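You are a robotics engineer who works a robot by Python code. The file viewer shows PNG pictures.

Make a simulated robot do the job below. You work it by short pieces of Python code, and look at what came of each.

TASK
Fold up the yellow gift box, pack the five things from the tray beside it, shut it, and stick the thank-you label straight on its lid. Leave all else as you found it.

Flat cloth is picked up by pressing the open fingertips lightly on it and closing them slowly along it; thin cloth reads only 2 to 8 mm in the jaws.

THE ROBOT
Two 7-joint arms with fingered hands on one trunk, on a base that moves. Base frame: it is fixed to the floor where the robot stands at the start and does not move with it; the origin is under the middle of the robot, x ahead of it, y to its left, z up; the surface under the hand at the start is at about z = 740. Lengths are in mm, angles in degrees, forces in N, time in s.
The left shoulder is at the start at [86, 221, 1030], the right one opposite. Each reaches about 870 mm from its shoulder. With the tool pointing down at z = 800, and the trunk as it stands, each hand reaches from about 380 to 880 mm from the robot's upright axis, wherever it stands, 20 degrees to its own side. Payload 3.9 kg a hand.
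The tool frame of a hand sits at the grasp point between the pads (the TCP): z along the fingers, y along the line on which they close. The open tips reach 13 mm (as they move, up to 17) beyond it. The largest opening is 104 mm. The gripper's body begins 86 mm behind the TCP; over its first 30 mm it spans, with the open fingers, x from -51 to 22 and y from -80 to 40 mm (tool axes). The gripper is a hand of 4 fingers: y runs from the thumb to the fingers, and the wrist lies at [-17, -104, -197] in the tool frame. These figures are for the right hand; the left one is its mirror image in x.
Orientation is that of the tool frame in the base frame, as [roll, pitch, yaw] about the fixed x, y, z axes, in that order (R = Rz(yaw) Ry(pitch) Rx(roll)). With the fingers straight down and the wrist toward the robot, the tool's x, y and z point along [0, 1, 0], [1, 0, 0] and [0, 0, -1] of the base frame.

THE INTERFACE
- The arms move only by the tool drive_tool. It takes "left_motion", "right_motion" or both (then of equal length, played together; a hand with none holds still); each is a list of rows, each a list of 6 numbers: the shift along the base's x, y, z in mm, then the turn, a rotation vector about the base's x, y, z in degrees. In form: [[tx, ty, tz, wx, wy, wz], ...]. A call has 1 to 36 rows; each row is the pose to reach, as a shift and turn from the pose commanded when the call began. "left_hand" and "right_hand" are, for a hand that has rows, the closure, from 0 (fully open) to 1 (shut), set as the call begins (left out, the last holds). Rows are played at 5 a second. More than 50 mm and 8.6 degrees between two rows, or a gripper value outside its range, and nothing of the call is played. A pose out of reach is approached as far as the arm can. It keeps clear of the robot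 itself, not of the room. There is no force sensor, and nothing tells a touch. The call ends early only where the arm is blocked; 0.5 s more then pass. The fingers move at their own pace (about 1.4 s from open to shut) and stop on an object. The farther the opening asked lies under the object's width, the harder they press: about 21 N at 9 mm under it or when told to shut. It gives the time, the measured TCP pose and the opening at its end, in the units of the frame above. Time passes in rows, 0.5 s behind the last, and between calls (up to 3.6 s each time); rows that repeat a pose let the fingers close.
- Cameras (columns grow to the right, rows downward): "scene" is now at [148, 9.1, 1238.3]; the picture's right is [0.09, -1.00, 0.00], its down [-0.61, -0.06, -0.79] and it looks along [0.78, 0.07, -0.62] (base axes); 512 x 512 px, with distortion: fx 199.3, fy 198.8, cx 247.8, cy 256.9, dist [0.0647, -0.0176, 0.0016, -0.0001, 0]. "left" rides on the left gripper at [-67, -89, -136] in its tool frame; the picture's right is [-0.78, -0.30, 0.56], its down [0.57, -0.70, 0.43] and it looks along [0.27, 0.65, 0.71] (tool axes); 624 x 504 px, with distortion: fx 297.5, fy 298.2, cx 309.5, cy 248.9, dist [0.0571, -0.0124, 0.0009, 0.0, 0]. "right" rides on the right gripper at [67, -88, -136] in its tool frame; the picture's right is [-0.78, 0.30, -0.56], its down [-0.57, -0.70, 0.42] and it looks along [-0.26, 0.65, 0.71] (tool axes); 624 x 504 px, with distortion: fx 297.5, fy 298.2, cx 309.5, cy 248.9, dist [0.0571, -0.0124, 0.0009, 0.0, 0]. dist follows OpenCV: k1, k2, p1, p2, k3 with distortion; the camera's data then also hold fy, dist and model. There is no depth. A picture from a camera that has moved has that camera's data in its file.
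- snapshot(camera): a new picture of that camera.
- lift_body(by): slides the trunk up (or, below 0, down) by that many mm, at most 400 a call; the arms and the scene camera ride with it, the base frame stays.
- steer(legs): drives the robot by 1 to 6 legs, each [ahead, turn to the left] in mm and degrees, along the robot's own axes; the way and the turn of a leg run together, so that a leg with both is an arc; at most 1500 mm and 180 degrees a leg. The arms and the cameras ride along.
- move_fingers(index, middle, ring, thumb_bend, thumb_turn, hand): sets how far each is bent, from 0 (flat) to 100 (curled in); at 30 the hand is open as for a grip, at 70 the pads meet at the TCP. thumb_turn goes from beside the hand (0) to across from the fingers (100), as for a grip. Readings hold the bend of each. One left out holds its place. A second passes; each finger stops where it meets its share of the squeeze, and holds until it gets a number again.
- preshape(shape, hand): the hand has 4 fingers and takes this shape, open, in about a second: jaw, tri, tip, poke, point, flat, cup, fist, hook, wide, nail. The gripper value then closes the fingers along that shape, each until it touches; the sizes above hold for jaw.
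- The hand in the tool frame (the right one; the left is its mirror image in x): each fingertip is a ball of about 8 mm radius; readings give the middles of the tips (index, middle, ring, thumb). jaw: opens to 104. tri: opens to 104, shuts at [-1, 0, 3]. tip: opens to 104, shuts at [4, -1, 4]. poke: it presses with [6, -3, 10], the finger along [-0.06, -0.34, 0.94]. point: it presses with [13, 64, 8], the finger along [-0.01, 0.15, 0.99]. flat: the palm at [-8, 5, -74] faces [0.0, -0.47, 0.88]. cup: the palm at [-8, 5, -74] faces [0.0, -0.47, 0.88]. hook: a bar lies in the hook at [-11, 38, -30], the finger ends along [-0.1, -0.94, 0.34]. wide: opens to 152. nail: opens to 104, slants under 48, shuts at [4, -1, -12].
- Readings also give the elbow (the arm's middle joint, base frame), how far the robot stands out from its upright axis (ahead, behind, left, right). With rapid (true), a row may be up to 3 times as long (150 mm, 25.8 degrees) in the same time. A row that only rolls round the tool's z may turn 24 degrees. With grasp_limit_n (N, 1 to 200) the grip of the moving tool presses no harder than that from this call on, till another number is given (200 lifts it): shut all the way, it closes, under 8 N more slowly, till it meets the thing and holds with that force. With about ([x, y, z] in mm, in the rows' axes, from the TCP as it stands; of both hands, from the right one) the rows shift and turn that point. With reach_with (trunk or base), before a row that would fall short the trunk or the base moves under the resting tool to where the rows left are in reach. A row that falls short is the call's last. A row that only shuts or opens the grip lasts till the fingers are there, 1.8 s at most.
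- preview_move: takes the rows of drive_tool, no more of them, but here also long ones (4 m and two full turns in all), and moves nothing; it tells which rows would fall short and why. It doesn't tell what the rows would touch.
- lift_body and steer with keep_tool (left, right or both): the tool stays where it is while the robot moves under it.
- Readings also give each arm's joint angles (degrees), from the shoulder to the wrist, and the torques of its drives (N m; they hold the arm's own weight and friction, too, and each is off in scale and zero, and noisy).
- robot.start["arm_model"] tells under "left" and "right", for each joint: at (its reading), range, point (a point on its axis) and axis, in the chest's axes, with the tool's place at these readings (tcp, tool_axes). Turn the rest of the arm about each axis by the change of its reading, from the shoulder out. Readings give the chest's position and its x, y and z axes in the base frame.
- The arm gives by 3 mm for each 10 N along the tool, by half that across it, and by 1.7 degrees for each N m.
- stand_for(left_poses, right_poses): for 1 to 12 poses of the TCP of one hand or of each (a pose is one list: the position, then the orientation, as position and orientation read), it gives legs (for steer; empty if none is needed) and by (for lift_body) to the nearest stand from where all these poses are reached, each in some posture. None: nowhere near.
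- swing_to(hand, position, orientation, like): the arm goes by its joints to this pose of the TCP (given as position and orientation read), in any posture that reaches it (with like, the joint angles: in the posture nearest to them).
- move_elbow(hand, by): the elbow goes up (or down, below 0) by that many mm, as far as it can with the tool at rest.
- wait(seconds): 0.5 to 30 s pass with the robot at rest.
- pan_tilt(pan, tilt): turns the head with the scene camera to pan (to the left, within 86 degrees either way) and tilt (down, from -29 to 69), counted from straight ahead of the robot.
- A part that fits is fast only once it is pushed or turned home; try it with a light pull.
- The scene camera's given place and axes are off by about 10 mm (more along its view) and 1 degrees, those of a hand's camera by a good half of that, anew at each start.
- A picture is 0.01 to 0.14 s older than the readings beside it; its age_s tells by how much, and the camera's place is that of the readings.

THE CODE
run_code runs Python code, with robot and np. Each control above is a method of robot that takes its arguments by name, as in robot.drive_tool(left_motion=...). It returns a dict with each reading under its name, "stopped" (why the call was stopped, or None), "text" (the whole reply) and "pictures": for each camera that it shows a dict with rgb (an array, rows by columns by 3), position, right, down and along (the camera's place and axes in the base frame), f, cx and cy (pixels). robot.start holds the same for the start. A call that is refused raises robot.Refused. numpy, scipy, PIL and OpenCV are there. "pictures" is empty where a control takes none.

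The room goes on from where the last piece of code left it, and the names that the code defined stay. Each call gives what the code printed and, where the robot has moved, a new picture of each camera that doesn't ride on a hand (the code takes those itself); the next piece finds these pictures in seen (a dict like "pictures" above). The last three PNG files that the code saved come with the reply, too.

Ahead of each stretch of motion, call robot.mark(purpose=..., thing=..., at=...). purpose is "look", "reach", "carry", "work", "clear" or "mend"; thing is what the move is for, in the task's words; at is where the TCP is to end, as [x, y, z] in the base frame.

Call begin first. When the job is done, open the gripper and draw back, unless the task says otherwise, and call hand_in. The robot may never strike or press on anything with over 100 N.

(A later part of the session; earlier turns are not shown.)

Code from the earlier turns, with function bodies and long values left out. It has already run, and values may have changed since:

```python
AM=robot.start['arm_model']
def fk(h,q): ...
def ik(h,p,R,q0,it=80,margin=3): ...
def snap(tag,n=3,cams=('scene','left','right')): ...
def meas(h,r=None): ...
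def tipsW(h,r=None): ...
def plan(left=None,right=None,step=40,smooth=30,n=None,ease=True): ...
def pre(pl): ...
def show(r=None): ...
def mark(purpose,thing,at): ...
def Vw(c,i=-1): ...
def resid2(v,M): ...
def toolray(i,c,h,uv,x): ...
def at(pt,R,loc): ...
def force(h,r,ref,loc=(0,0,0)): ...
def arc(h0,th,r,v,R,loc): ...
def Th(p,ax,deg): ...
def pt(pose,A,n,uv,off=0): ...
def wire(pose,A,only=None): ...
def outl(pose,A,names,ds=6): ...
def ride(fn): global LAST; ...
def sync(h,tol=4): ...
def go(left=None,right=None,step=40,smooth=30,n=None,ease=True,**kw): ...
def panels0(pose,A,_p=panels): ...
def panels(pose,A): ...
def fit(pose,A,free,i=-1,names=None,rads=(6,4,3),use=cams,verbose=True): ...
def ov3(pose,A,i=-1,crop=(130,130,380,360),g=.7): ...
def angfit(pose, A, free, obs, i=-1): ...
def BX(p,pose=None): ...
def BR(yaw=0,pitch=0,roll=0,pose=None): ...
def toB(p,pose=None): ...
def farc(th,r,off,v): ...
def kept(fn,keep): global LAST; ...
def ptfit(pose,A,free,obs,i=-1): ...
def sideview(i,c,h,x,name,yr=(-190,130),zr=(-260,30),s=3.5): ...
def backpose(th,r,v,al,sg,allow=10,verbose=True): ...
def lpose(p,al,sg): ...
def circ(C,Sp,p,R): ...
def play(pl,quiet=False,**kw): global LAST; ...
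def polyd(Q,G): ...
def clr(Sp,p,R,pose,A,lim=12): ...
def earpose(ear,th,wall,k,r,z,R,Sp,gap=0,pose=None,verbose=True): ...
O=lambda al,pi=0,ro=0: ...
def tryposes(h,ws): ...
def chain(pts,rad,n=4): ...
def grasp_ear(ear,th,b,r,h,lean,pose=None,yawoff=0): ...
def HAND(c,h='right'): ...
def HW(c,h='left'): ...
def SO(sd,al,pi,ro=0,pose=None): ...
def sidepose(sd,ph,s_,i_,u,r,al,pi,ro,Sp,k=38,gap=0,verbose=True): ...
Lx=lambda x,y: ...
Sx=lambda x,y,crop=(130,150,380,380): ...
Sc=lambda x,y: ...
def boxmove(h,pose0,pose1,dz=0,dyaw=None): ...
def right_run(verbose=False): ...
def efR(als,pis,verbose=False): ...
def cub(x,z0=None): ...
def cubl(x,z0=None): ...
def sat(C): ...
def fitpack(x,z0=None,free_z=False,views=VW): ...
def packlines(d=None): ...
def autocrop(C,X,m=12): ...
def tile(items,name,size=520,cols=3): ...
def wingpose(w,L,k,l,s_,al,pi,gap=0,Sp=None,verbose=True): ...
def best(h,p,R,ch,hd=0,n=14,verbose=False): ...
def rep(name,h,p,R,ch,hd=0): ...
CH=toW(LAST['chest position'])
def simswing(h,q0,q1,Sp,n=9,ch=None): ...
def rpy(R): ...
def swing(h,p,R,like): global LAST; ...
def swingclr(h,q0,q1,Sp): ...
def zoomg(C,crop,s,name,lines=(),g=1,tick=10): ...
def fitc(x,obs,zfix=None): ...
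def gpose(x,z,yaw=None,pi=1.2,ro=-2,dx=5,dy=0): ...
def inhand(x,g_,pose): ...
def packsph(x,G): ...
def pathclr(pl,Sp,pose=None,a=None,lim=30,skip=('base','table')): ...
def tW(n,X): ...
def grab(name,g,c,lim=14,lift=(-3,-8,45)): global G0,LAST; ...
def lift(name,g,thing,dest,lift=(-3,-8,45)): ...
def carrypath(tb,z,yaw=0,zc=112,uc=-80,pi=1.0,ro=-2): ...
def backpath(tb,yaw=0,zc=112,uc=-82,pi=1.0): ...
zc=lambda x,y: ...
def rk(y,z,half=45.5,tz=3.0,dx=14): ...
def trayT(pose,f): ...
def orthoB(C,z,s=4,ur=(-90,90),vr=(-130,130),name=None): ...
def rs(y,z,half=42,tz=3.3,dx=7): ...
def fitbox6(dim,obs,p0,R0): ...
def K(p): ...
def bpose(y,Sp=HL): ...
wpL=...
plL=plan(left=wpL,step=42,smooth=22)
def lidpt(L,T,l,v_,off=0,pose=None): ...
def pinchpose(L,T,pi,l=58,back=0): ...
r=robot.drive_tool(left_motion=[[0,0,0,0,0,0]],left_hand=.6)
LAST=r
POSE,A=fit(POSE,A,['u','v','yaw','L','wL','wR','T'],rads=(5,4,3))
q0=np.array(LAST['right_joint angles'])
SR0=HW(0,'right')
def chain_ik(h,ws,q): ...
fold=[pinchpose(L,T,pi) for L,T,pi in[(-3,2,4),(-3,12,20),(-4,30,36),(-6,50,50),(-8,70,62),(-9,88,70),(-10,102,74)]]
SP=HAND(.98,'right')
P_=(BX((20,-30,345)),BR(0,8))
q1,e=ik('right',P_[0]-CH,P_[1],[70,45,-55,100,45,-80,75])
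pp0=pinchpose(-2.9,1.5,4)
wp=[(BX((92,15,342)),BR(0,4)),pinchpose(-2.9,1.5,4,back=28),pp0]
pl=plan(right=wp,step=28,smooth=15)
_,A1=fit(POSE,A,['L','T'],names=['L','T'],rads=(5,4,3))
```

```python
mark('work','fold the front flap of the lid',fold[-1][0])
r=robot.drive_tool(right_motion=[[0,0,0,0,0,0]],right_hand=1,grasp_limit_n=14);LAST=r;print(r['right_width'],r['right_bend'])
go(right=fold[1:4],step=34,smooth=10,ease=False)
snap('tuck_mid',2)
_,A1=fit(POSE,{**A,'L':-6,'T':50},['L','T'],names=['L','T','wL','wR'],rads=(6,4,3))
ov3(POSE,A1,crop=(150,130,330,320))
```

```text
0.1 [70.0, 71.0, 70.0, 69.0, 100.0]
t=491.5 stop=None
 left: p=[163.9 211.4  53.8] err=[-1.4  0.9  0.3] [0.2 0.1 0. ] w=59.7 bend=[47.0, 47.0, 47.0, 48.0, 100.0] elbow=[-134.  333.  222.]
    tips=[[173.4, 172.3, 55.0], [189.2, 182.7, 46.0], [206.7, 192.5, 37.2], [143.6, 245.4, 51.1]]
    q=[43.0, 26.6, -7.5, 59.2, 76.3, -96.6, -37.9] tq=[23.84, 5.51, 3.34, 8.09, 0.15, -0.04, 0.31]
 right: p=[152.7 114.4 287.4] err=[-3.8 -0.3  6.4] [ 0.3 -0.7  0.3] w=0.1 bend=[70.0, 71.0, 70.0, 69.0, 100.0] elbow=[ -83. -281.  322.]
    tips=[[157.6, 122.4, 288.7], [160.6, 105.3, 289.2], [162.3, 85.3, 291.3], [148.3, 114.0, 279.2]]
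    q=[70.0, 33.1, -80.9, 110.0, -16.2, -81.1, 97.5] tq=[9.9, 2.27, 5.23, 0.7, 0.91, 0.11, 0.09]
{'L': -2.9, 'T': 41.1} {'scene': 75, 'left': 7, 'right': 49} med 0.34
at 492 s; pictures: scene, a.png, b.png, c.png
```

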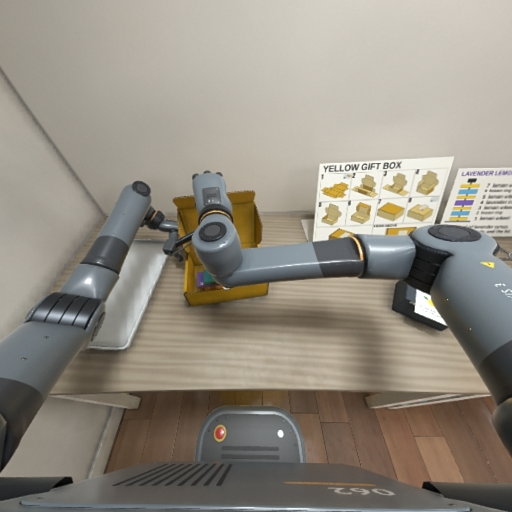

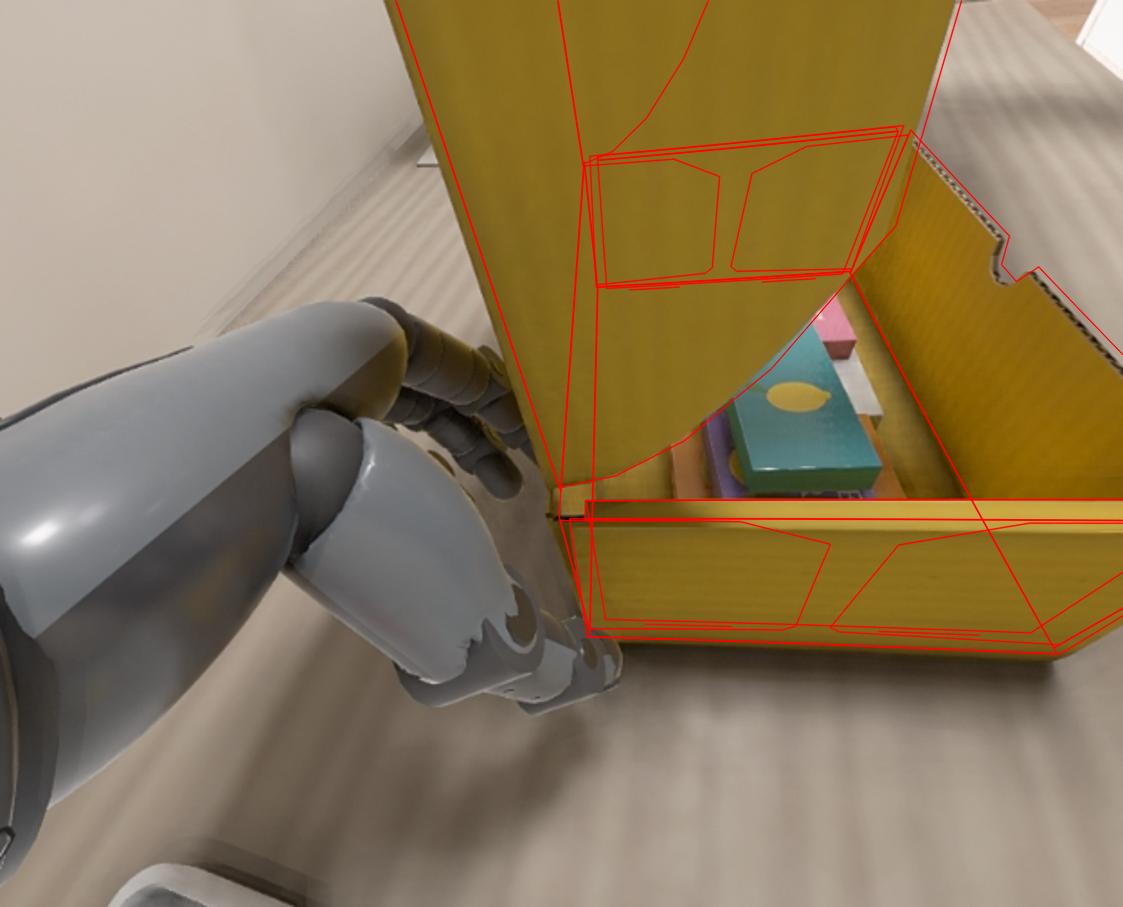

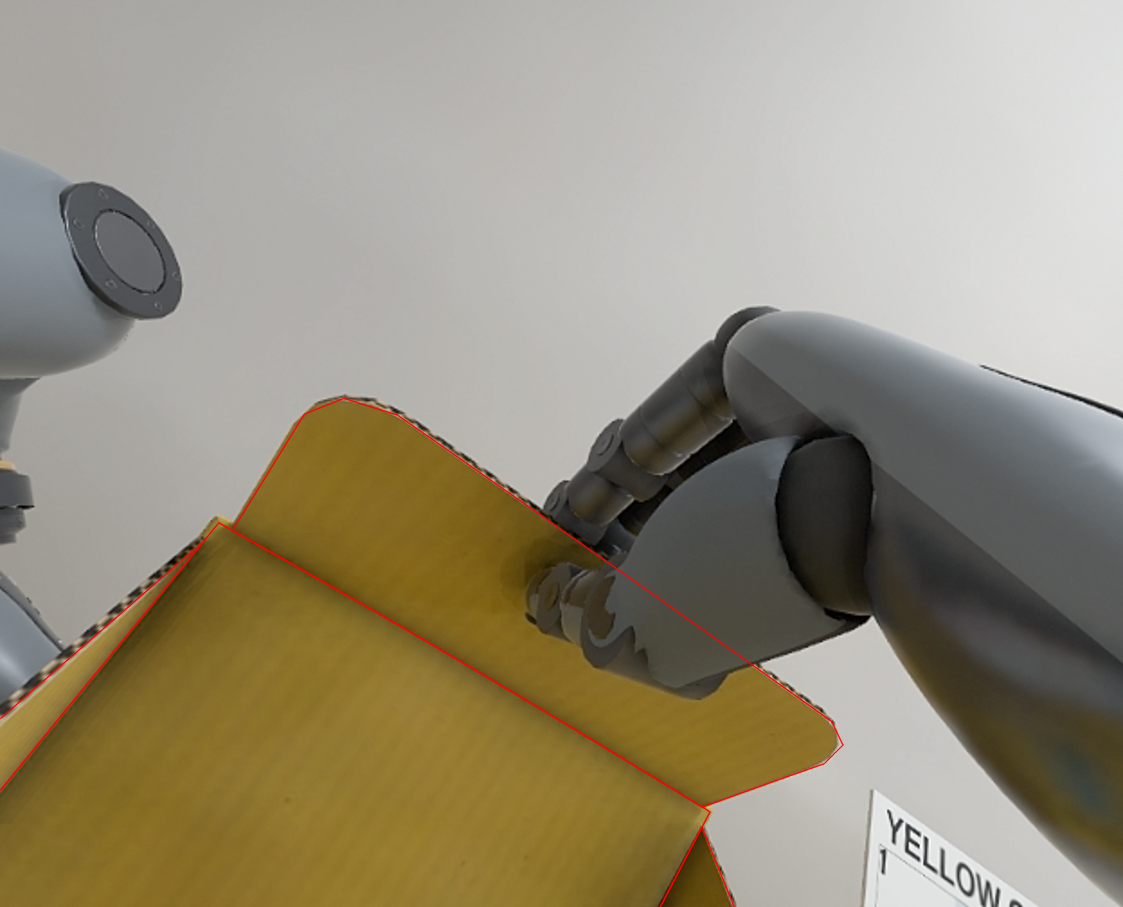

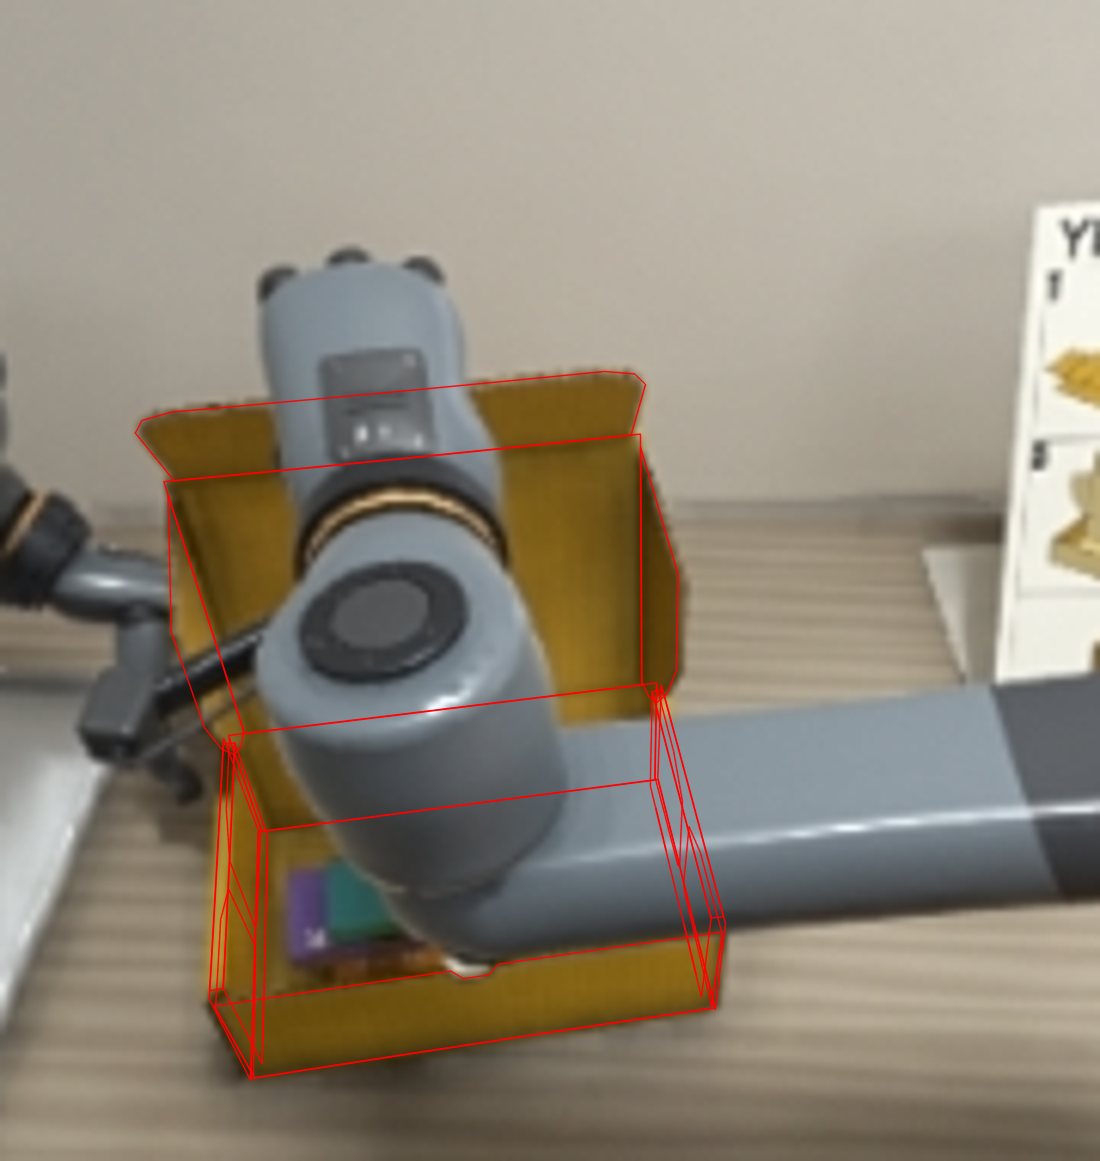

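```python
fold2=[pinchpose(L,T,pi) for L,T,pi in[(-7,72,63),(-8,90,72),(-9,106,77)]]
go(right=fold2,step=28,smooth=10,ease=False)
snap('tuck_end',2)
_,A1=fit(POSE,{**A,'L':-8,'T':97},['L','T'],names=['L','T','wL','wR'],rads=(8,6,4,3))
ov3(POSE,A1,crop=(150,130,330,320))
```

```text
t=493.2 stop=None
 left: p=[164.4 211.6  53.6] err=[-0.9  1.1  0.1] [-0.  -0.   0.1] w=59.7 bend=[47.0, 47.0, 47.0, 48.0, 100.0] elbow=[-141.  331.  221.]
    tips=[[174.0, 172.6, 54.9], [189.8, 182.9, 45.9], [207.3, 192.8, 37.1], [144.1, 245.6, 50.8]]
    q=[43.0, 26.7, -7.4, 59.7, 76.4, -96.8, -37.6] tq=[24.24, 5.26, 3.29, 7.83, 0.17, -0.06, 0.26]
 right: p=[139.5 112.  233.1] err=[-3.8 -0.7  2.8] [-0.1 -0.4  0.4] w=0.1 bend=[70.0, 71.0, 71.0, 69.0, 100.0] elbow=[ -92. -264.  285.]
    tips=[[142.4, 120.1, 235.4], [145.6, 101.4, 237.3], [145.5, 82.8, 237.3], [139.7, 112.2, 222.4]]
    q=[65.4, 27.3, -96.1, 93.3, -51.7, -88.9, 118.7] tq=[11.29, 2.2, 6.99, 1.57, 0.3, 0.32, 0.18]
{'L': -8.5, 'T': 103.0} {'scene': 137, 'left': 2, 'right': 21} med 0.2
at 493 s; pictures: scene, a.png, b.png, c.png
```

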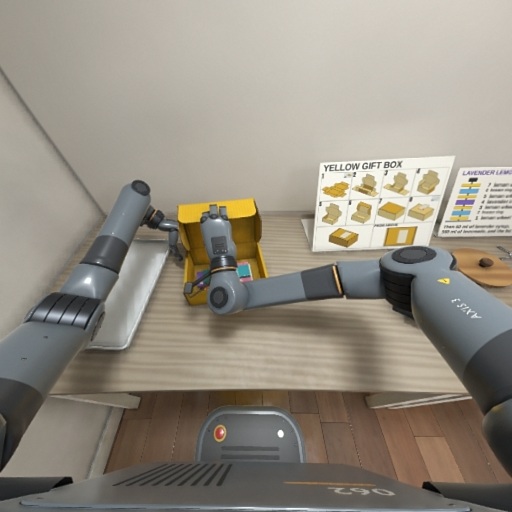

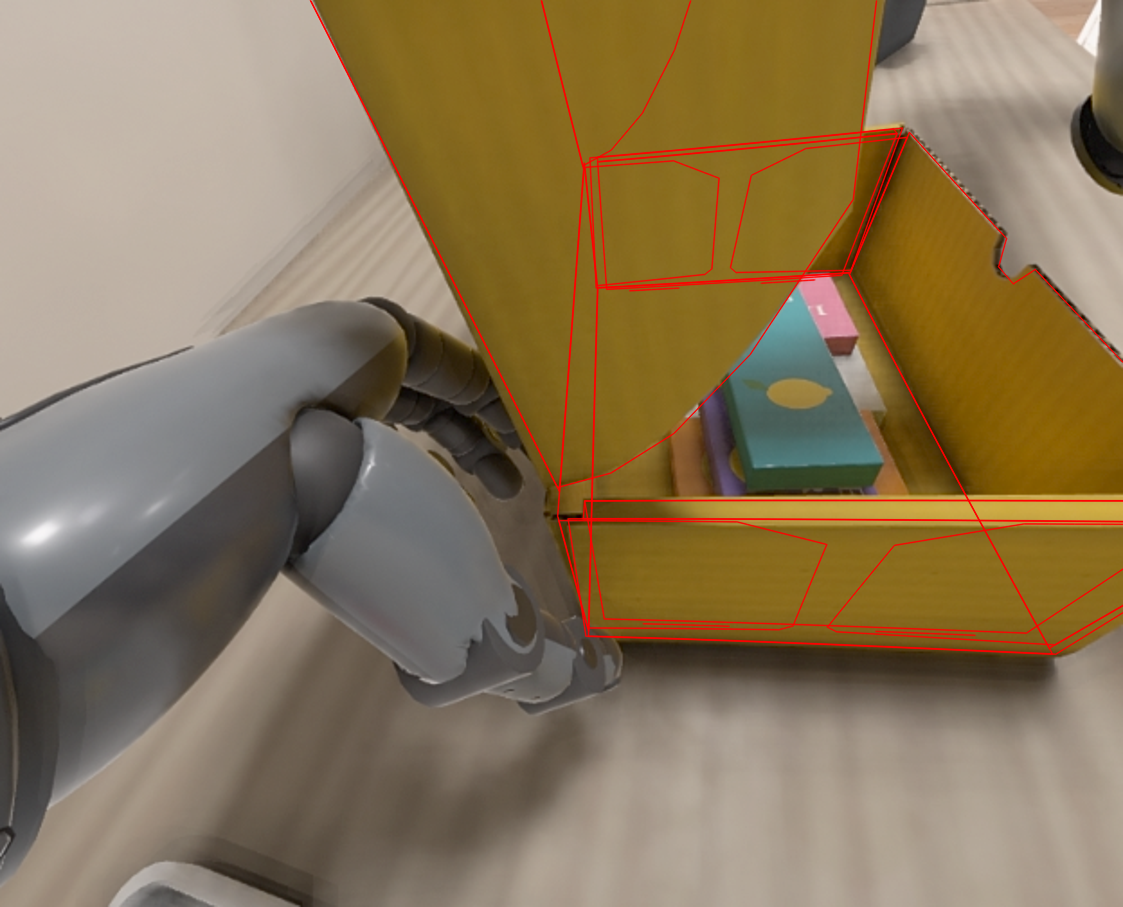

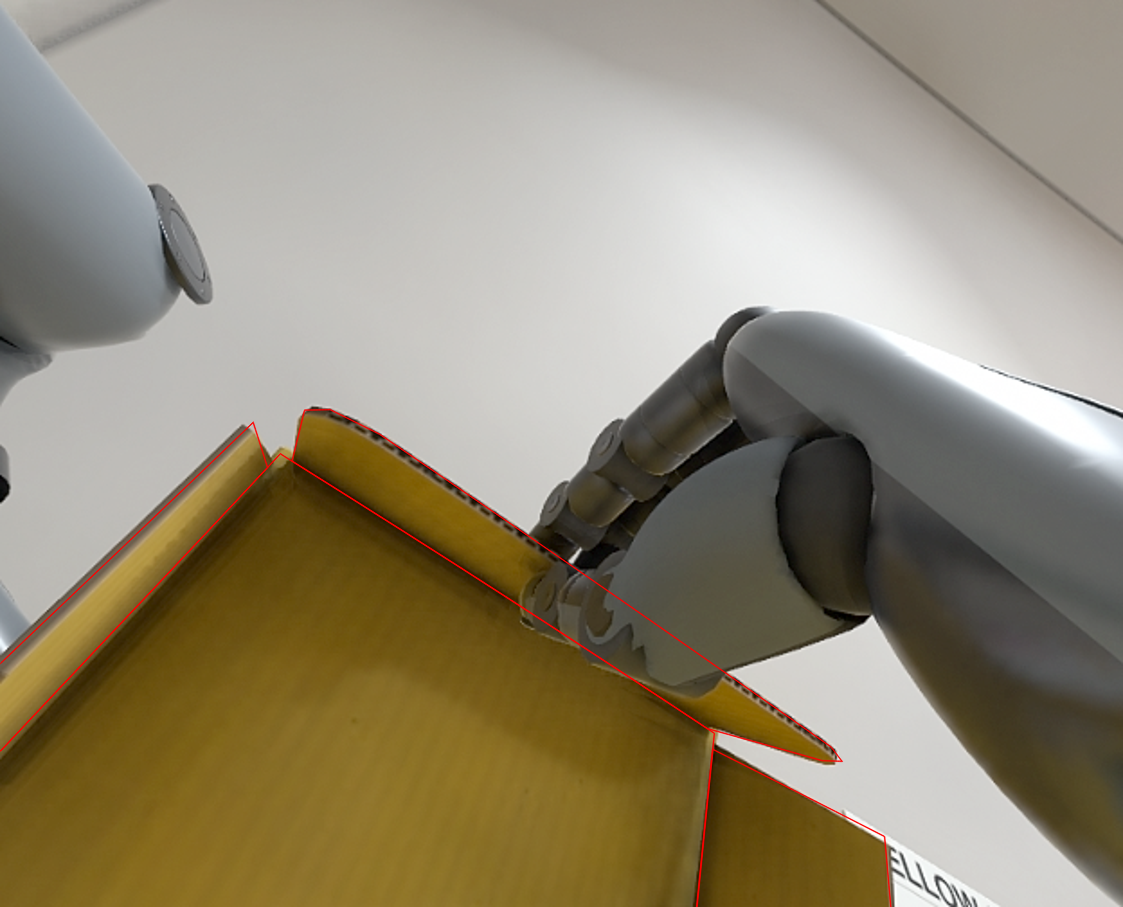

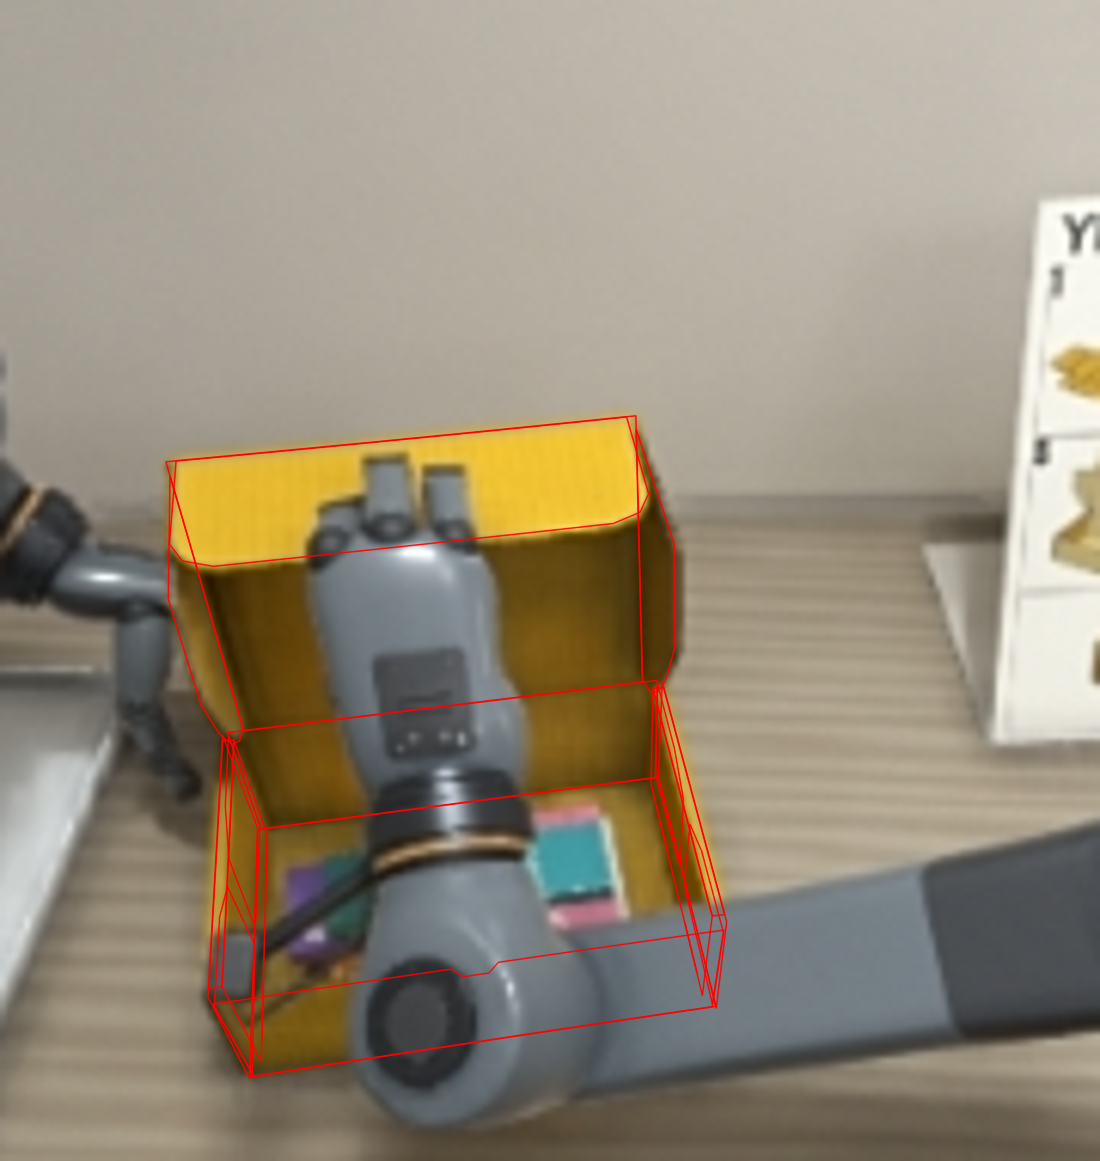

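```python
cR=.55;SR=HW(cR,'right');print(SR[[12,25,38,51],:3].round(1))
def thumbpose(L,T,l,pi,gap=0,v_=10,pose=None,verbose=False):
    R=BR(0,pi,0,pose);c=lidpt(L,T,l,v_,-(1.7+8.3+gap),pose);p=c-R@SR[51,:3]
    if verbose:print((L,T,l,pi),'thumb',toB(c).round(),'edge',toB(lidpt(L,T,75.5,0)).round(),clr(SR,p,R,pose or POSE,{**A,'L':L,'T':T},lim=25))
    return p,R
seq=[(12,50,62,24),(30,50,60,24),(45,54,57,24),(50,70,54,24),(54,90,50,24),(58,107,47,24),(65,107,46,24),(70,105,45,24)]
ws=[thumbpose(*s,verbose=True) for s in seq]
q=chain_ik('right',ws,LAST['right_joint angles'])
```

```text
[[ 10.3  41.5   6. ]
 [-11.   42.2   6.7]
 [-33.3  42.2   2.7]
 [  0.  -42.5   4.4]]
(12, 50, 62, 24) thumb [ 12.  10. 275.] edge [ -5.   0. 273.] {'T': (51, 0.3)}
(30, 50, 60, 24) thumb [-42.  10. 242.] edge [-60.  -0. 236.] {'T': (51, 0.3)}
(45, 54, 57, 24) thumb [-77.  10. 200.] edge [-94.   0. 189.] {'T': (51, 0.3)}
(50, 70, 54, 24) thumb [-82.  10. 171.] edge [-96.  -0. 153.] {'L': (12, 19.7), 'T': (51, 0.3)}
(54, 90, 50, 24) thumb [-75.  10. 146.] edge [-83.  -0. 120.] {'L': (12, 14.5), 'T': (51, 0.3)}
(58, 107, 47, 24) thumb [-66.  10. 129.] edge [-66.  -0.  99.] {'L': (12, 13.7), 'T': (51, 0.3)}
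(65, 107, 46, 24) thumb [-71.  10. 111.] edge [-67.  -0.  80.] {'F': (51, 23.3), 'L': (12, 8.6), 'T': (51, 0.3)}
(70, 105, 45, 24) thumb [-74.  10.  99.] edge [-69.   0.  67.] {'F': (51, 11.1), 'L': (12, 4.6), 'T': (51, 0.3)}
   [ 49.  10. 296.] [ 75.  35. -68. 115.  22. -87.  83.] 0.1 el [ -75. -279.  358.]
   [ -5.  10. 264.] [ 71.  37. -72. 124.  17. -92.  88.] 0.1 el [ -83. -292.  338.]
   [-40.  10. 222.] [ 67.  37. -78. 129.  10. -95.  93.] 0.0 el [ -91. -299.  316.]
   [-44.  10. 193.] [ 65.  36. -82. 128.   6. -93.  95.] 0.0 el [ -96. -301.  304.]
   [-38.  10. 168.] [ 64.  36. -84. 125.   3. -90.  96.] 0.0 el [ -99. -301.  296.]
   [-29.  10. 150.] [ 63.  35. -86. 122.   1. -88.  97.] 0.0 el [-101. -300.  291.]
   [-34.  10. 132.] [ 62.  35. -88. 121.  -1. -87.  99.] 0.0 el [-104. -300.  283.]
   [-37.  10. 120.] [ 61.  35. -89. 120.  -3. -87. 100.] 0.3 el [-106. -300.  278.]
at 493 s; pictures: none, as the robot has not moved
```

```python
rel=[pinchpose(-2,85,70),pinchpose(14,58,60)]
go(right=rel,step=28,smooth=10,ease=False,quiet=True)
def thumbfree(L,T,l,off,pi,v_=14):
    R=BR(0,pi,0);return (lidpt(L,T,l,v_,off)-R@SR[51,:3],R)
wp=[thumbfree(12,50,100,22,50),thumbfree(12,50,98,-22,34),thumbpose(12,50,63,21,gap=8)]
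pl=plan(right=wp,step=26,smooth=10);print(pathclr(pl['right'],SR,a={**A,'L':12,'T':50}),pre(pl)[:30])
r=robot.drive_tool(right_motion=[[0,0,0,0,0,0]],right_hand=cR);LAST=r
snap('tuck_rel',2)
P1,A1=fit(POSE,{**A,'L':12,'T':52},['L','T','u','yaw'],rads=(8,6,4,3))
ov3(P1,A1,crop=(150,130,330,320))
```

```text
{'T': (8.3, 51, 9)} every row is in reach
right fi
{'L': 5.4, 'T': 68.7, 'u': 91.6, 'yaw': 9.4} {'scene': 221, 'left': 43, 'right': 28} med 0.61
at 496 s; pictures: scene, a.png, b.png, c.png
```

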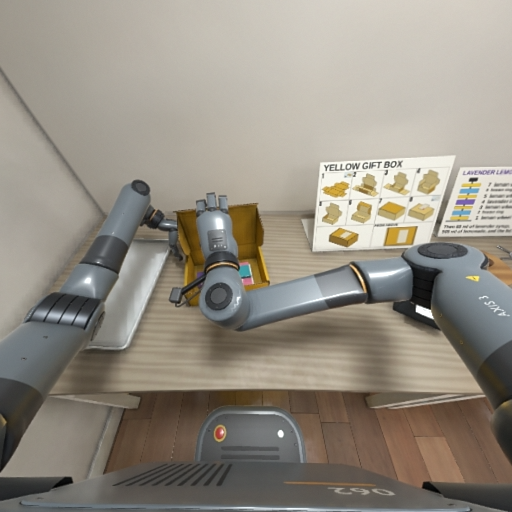

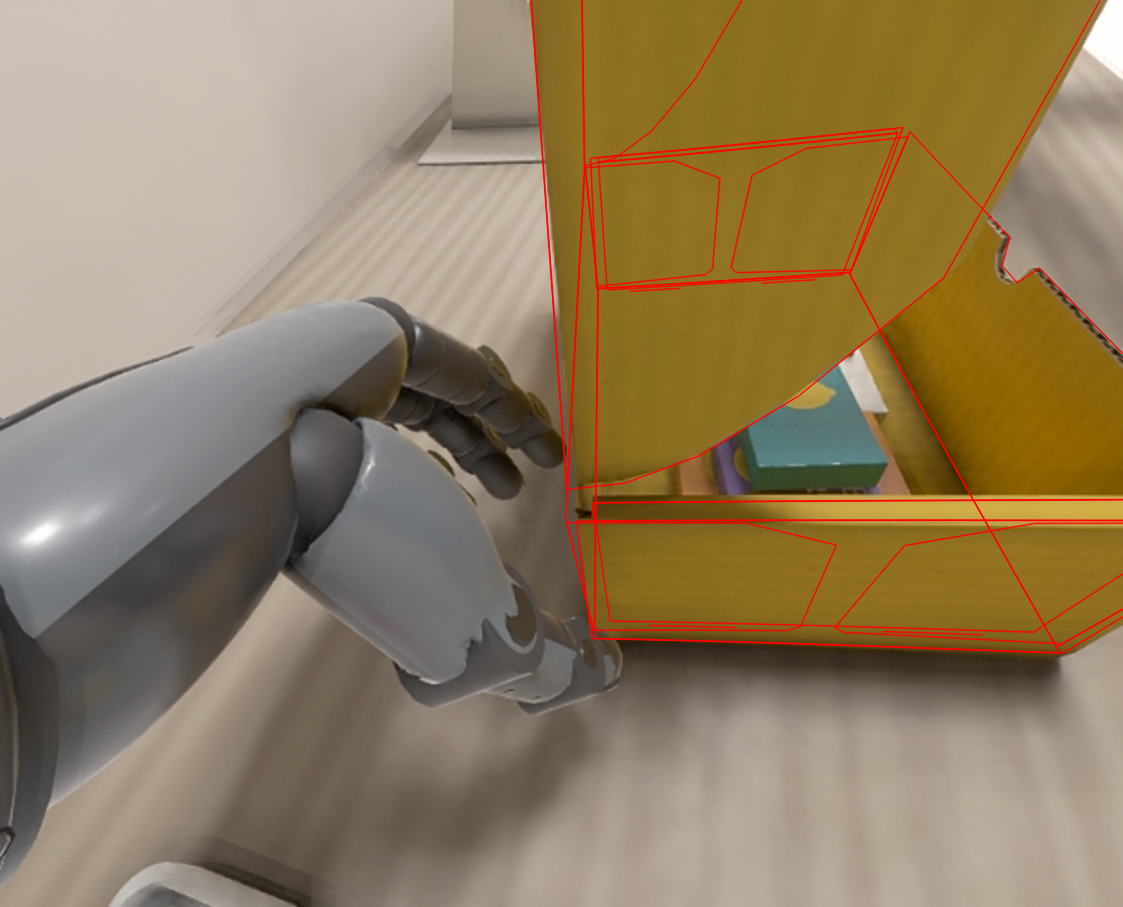

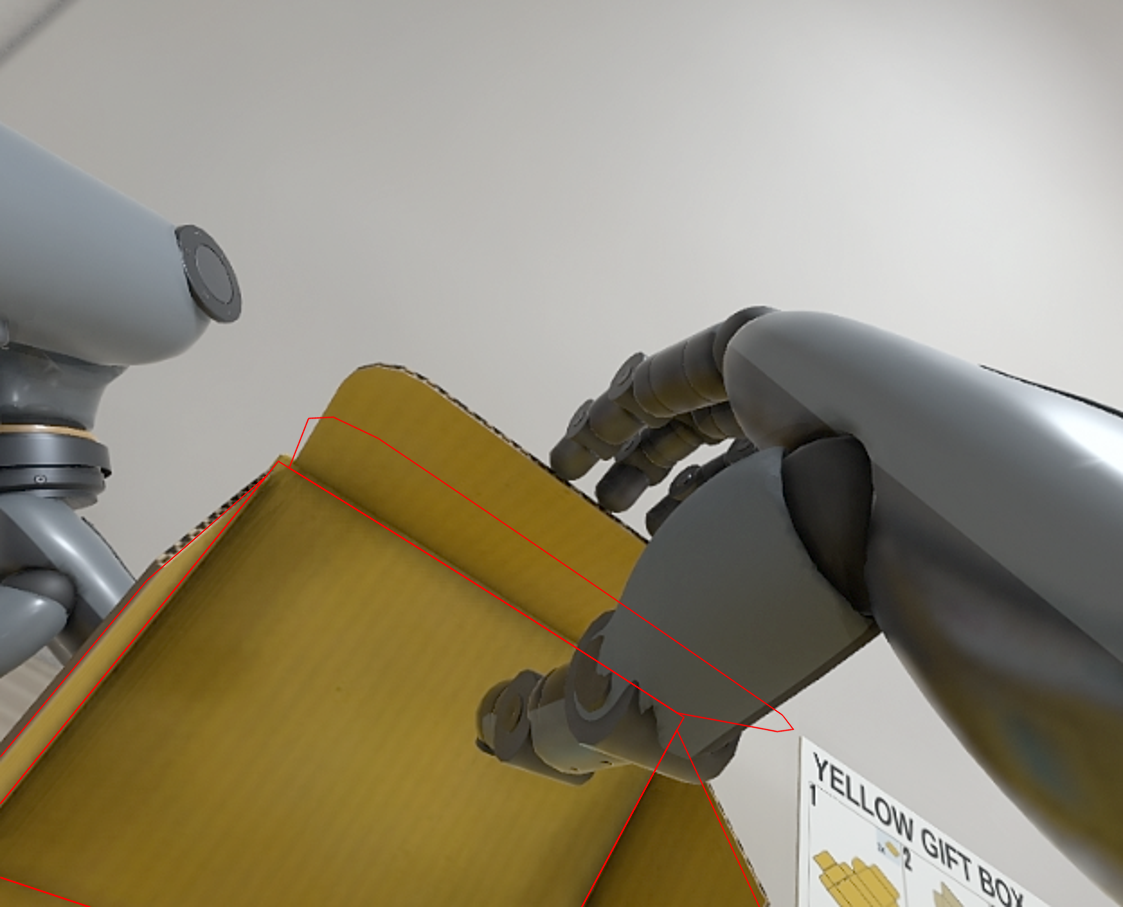

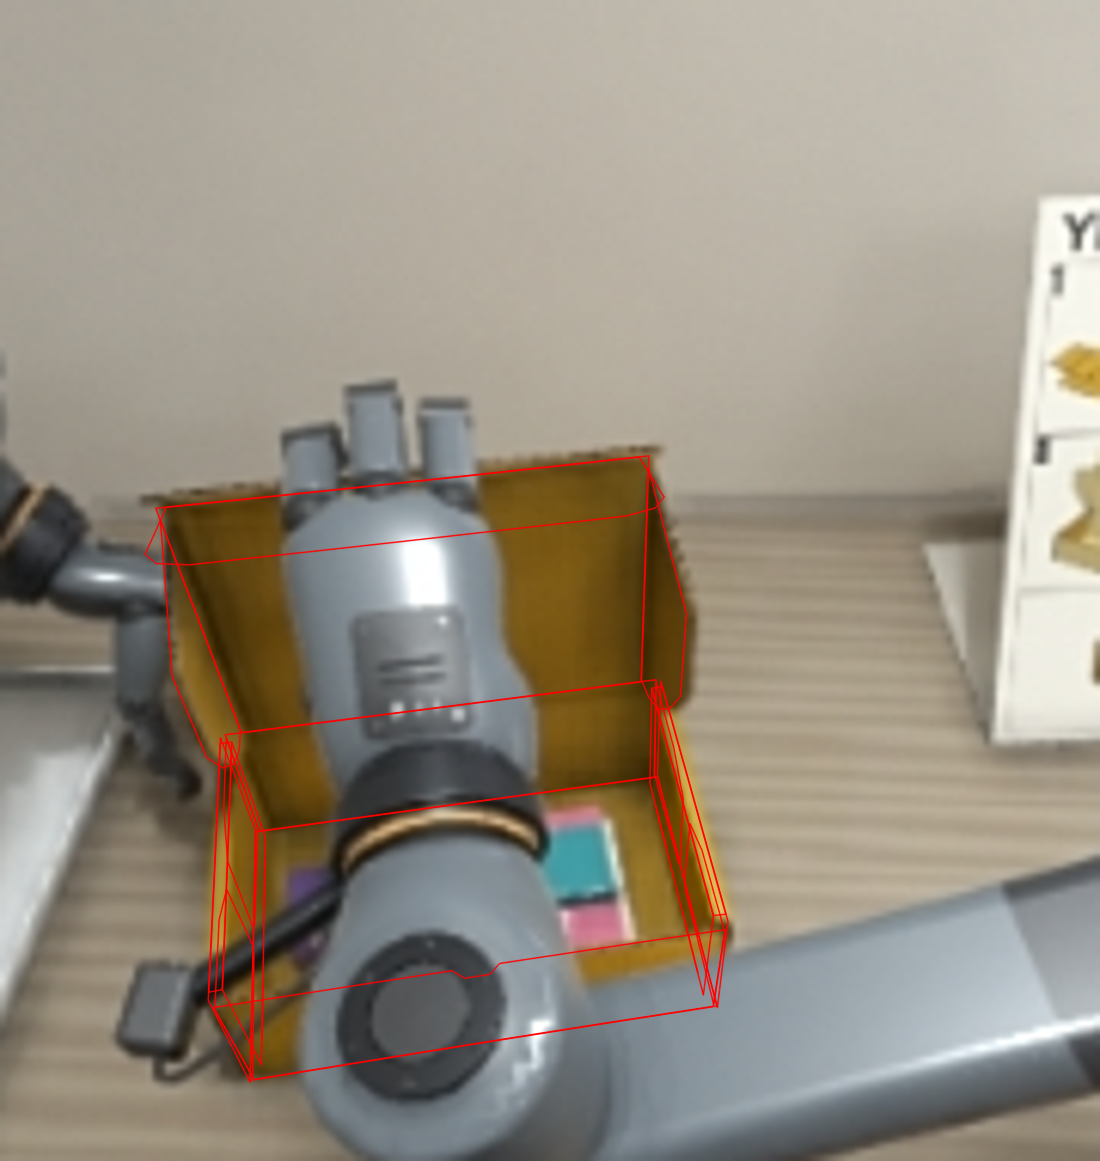

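```python
for T0 in (40,48):
    P1,A1=fit(POSE,{**A,'L':4,'T':T0,'B':89},['L','T','B'],names=['L','T','wL','wR','B'],rads=(5,4,3),use=('right','left'))
print(clr(SR,*meas('right'),P1,A1,lim=30))
ov3(P1,A1,crop=(150,130,330,320))
```

```text
{'L': 0.4, 'T': 44.7, 'B': 90.4} {'right': 33, 'left': 31} med 0.34
{'L': 0.4, 'T': 50.3, 'B': 90.4} {'right': 52, 'left': 31} med 0.4
{'T': (12, -1.2)}
at 496 s; pictures: a.png, b.png, c.png
```

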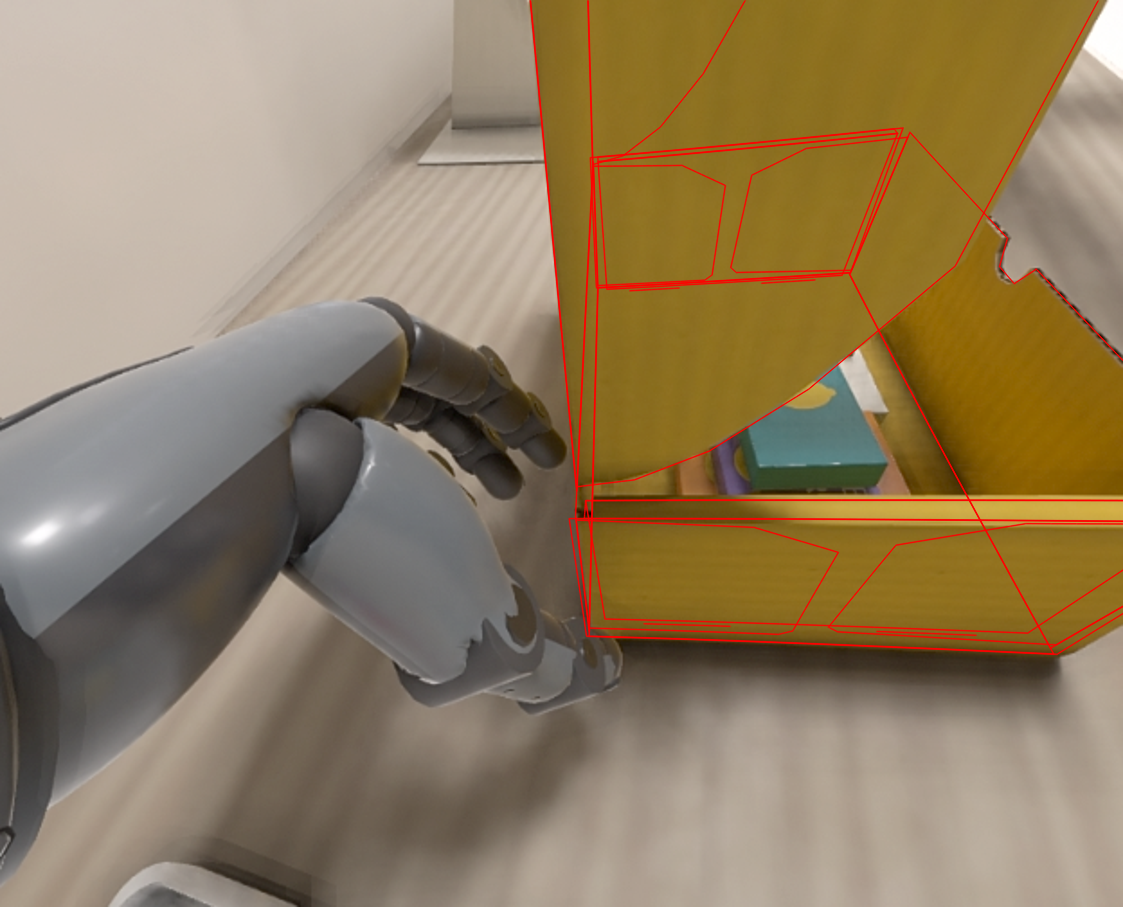

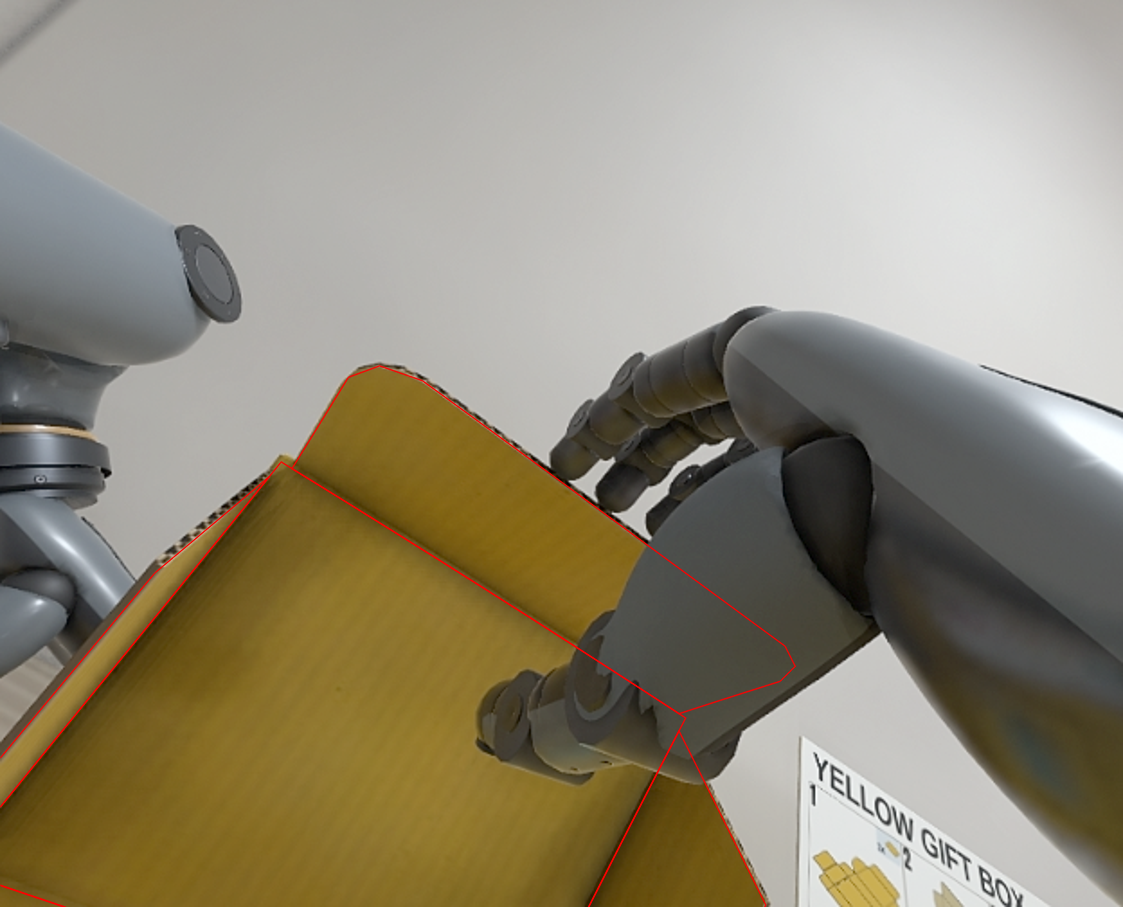

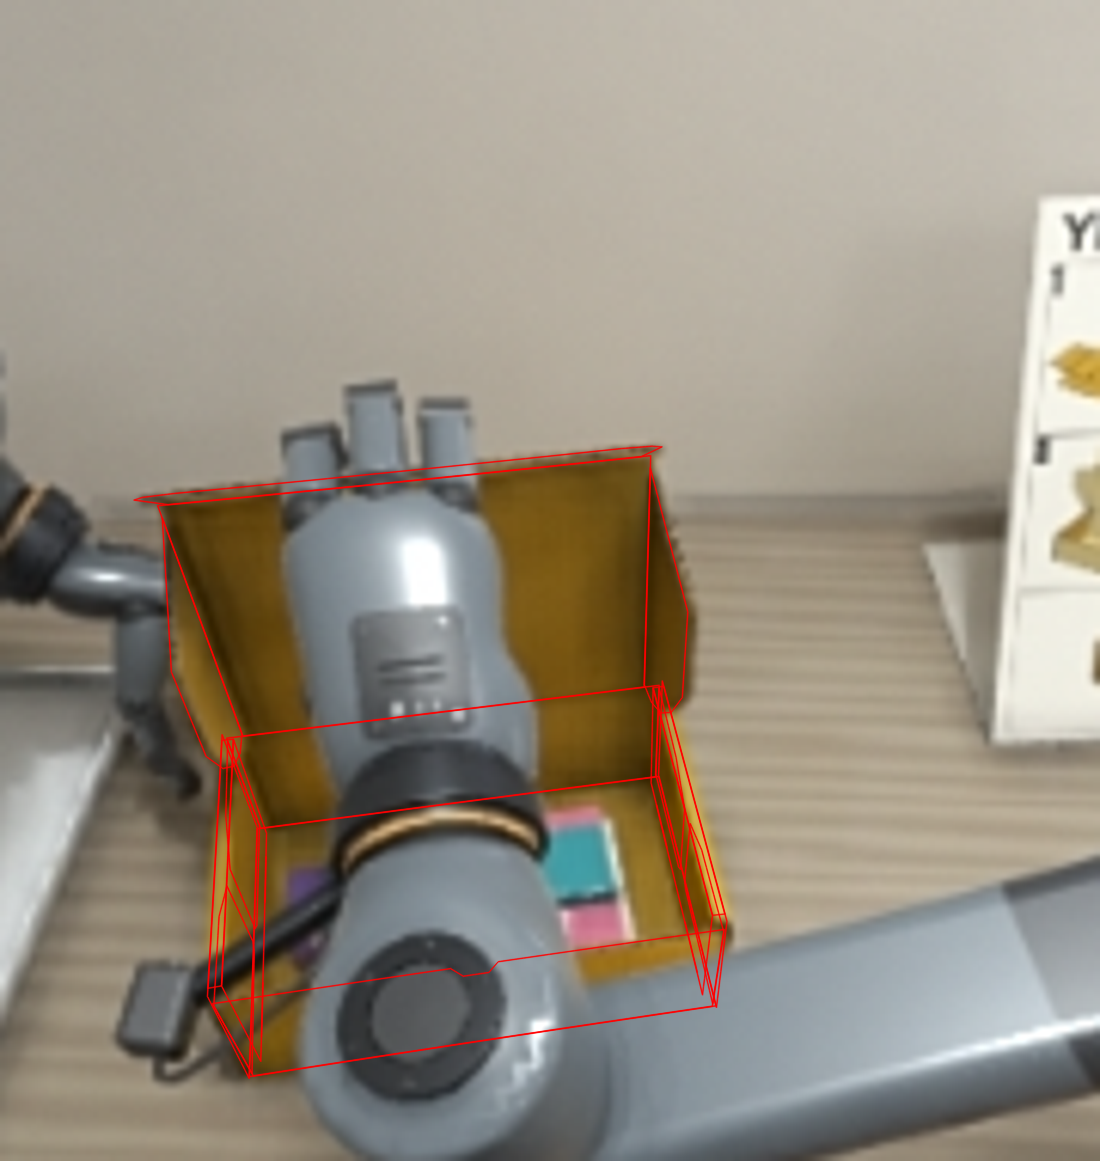

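```python
A=A1
wp=[thumbfree(0,50,104,20,48),thumbfree(0,50,102,-24,32),thumbpose(-2,49,62,18,gap=9)]
pl=plan(right=wp,step=26,smooth=10);print(pathclr(pl['right'][1:],SR),pathclr(pl['right'][1:],SR,a={**A,'L':-2,'B':87,'T':48}),pre(pl)[:30])
mark('reach','outer face of the front flap',wp[-1][0])
play(pl)
snap('thumb_pre',2)
P1,A1=fit(POSE,{**A,'L':0,'T':50,'B':89},['L','T','B'],names=['L','T','wL','wR','B'],rads=(6,4,3))
print(clr(SR,*meas('right'),P1,A1,lim=30))
ov3(P1,A1,crop=(150,130,330,320))
```

```text
{'T': (16.6, 51, 7)} {'T': (-5.3, 51, 9)} every row is in reach
right fi
t=498.9 stop=None
 left: p=[165.7 211.2  53.1] err=[ 0.3  0.6 -0.4] [ 0.1  0.2 -0.1] w=59.7 bend=[47.0, 47.0, 47.0, 48.0, 100.0] elbow=[-138.  332.  222.]
    tips=[[175.1, 172.1, 54.3], [190.9, 182.4, 45.2], [208.4, 192.2, 36.5], [145.5, 245.2, 50.4]]
    q=[43.0, 26.6, -7.5, 59.3, 76.3, -96.7, -37.9] tq=[24.27, 5.38, 3.31, 7.89, 0.16, -0.06, 0.29]
 right: p=[178.2 109.3 309.4] err=[-1.4 -0.9  0.1] [-0.2 -0.2  0. ] w=66.1 bend=[44.0, 44.0, 44.0, 46.0, 99.0] elbow=[ -71. -248.  353.]
    tips=[[216.6, 126.8, 318.5], [220.9, 105.5, 319.1], [223.0, 83.1, 321.9], [138.0, 103.4, 293.3]]
    q=[75.8, 28.0, -60.8, 102.1, 28.7, -85.4, 72.7] tq=[15.64, 3.1, 9.56, 0.93, -1.57, 0.41, 0.14]
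{'L': 1.4, 'T': 50.0, 'B': 89.1} {'scene': 33, 'left': 6, 'right': 84} med 0.53
{'T': (51, 14.0)}
at 499 s; pictures: scene, a.png, b.png, c.png
```

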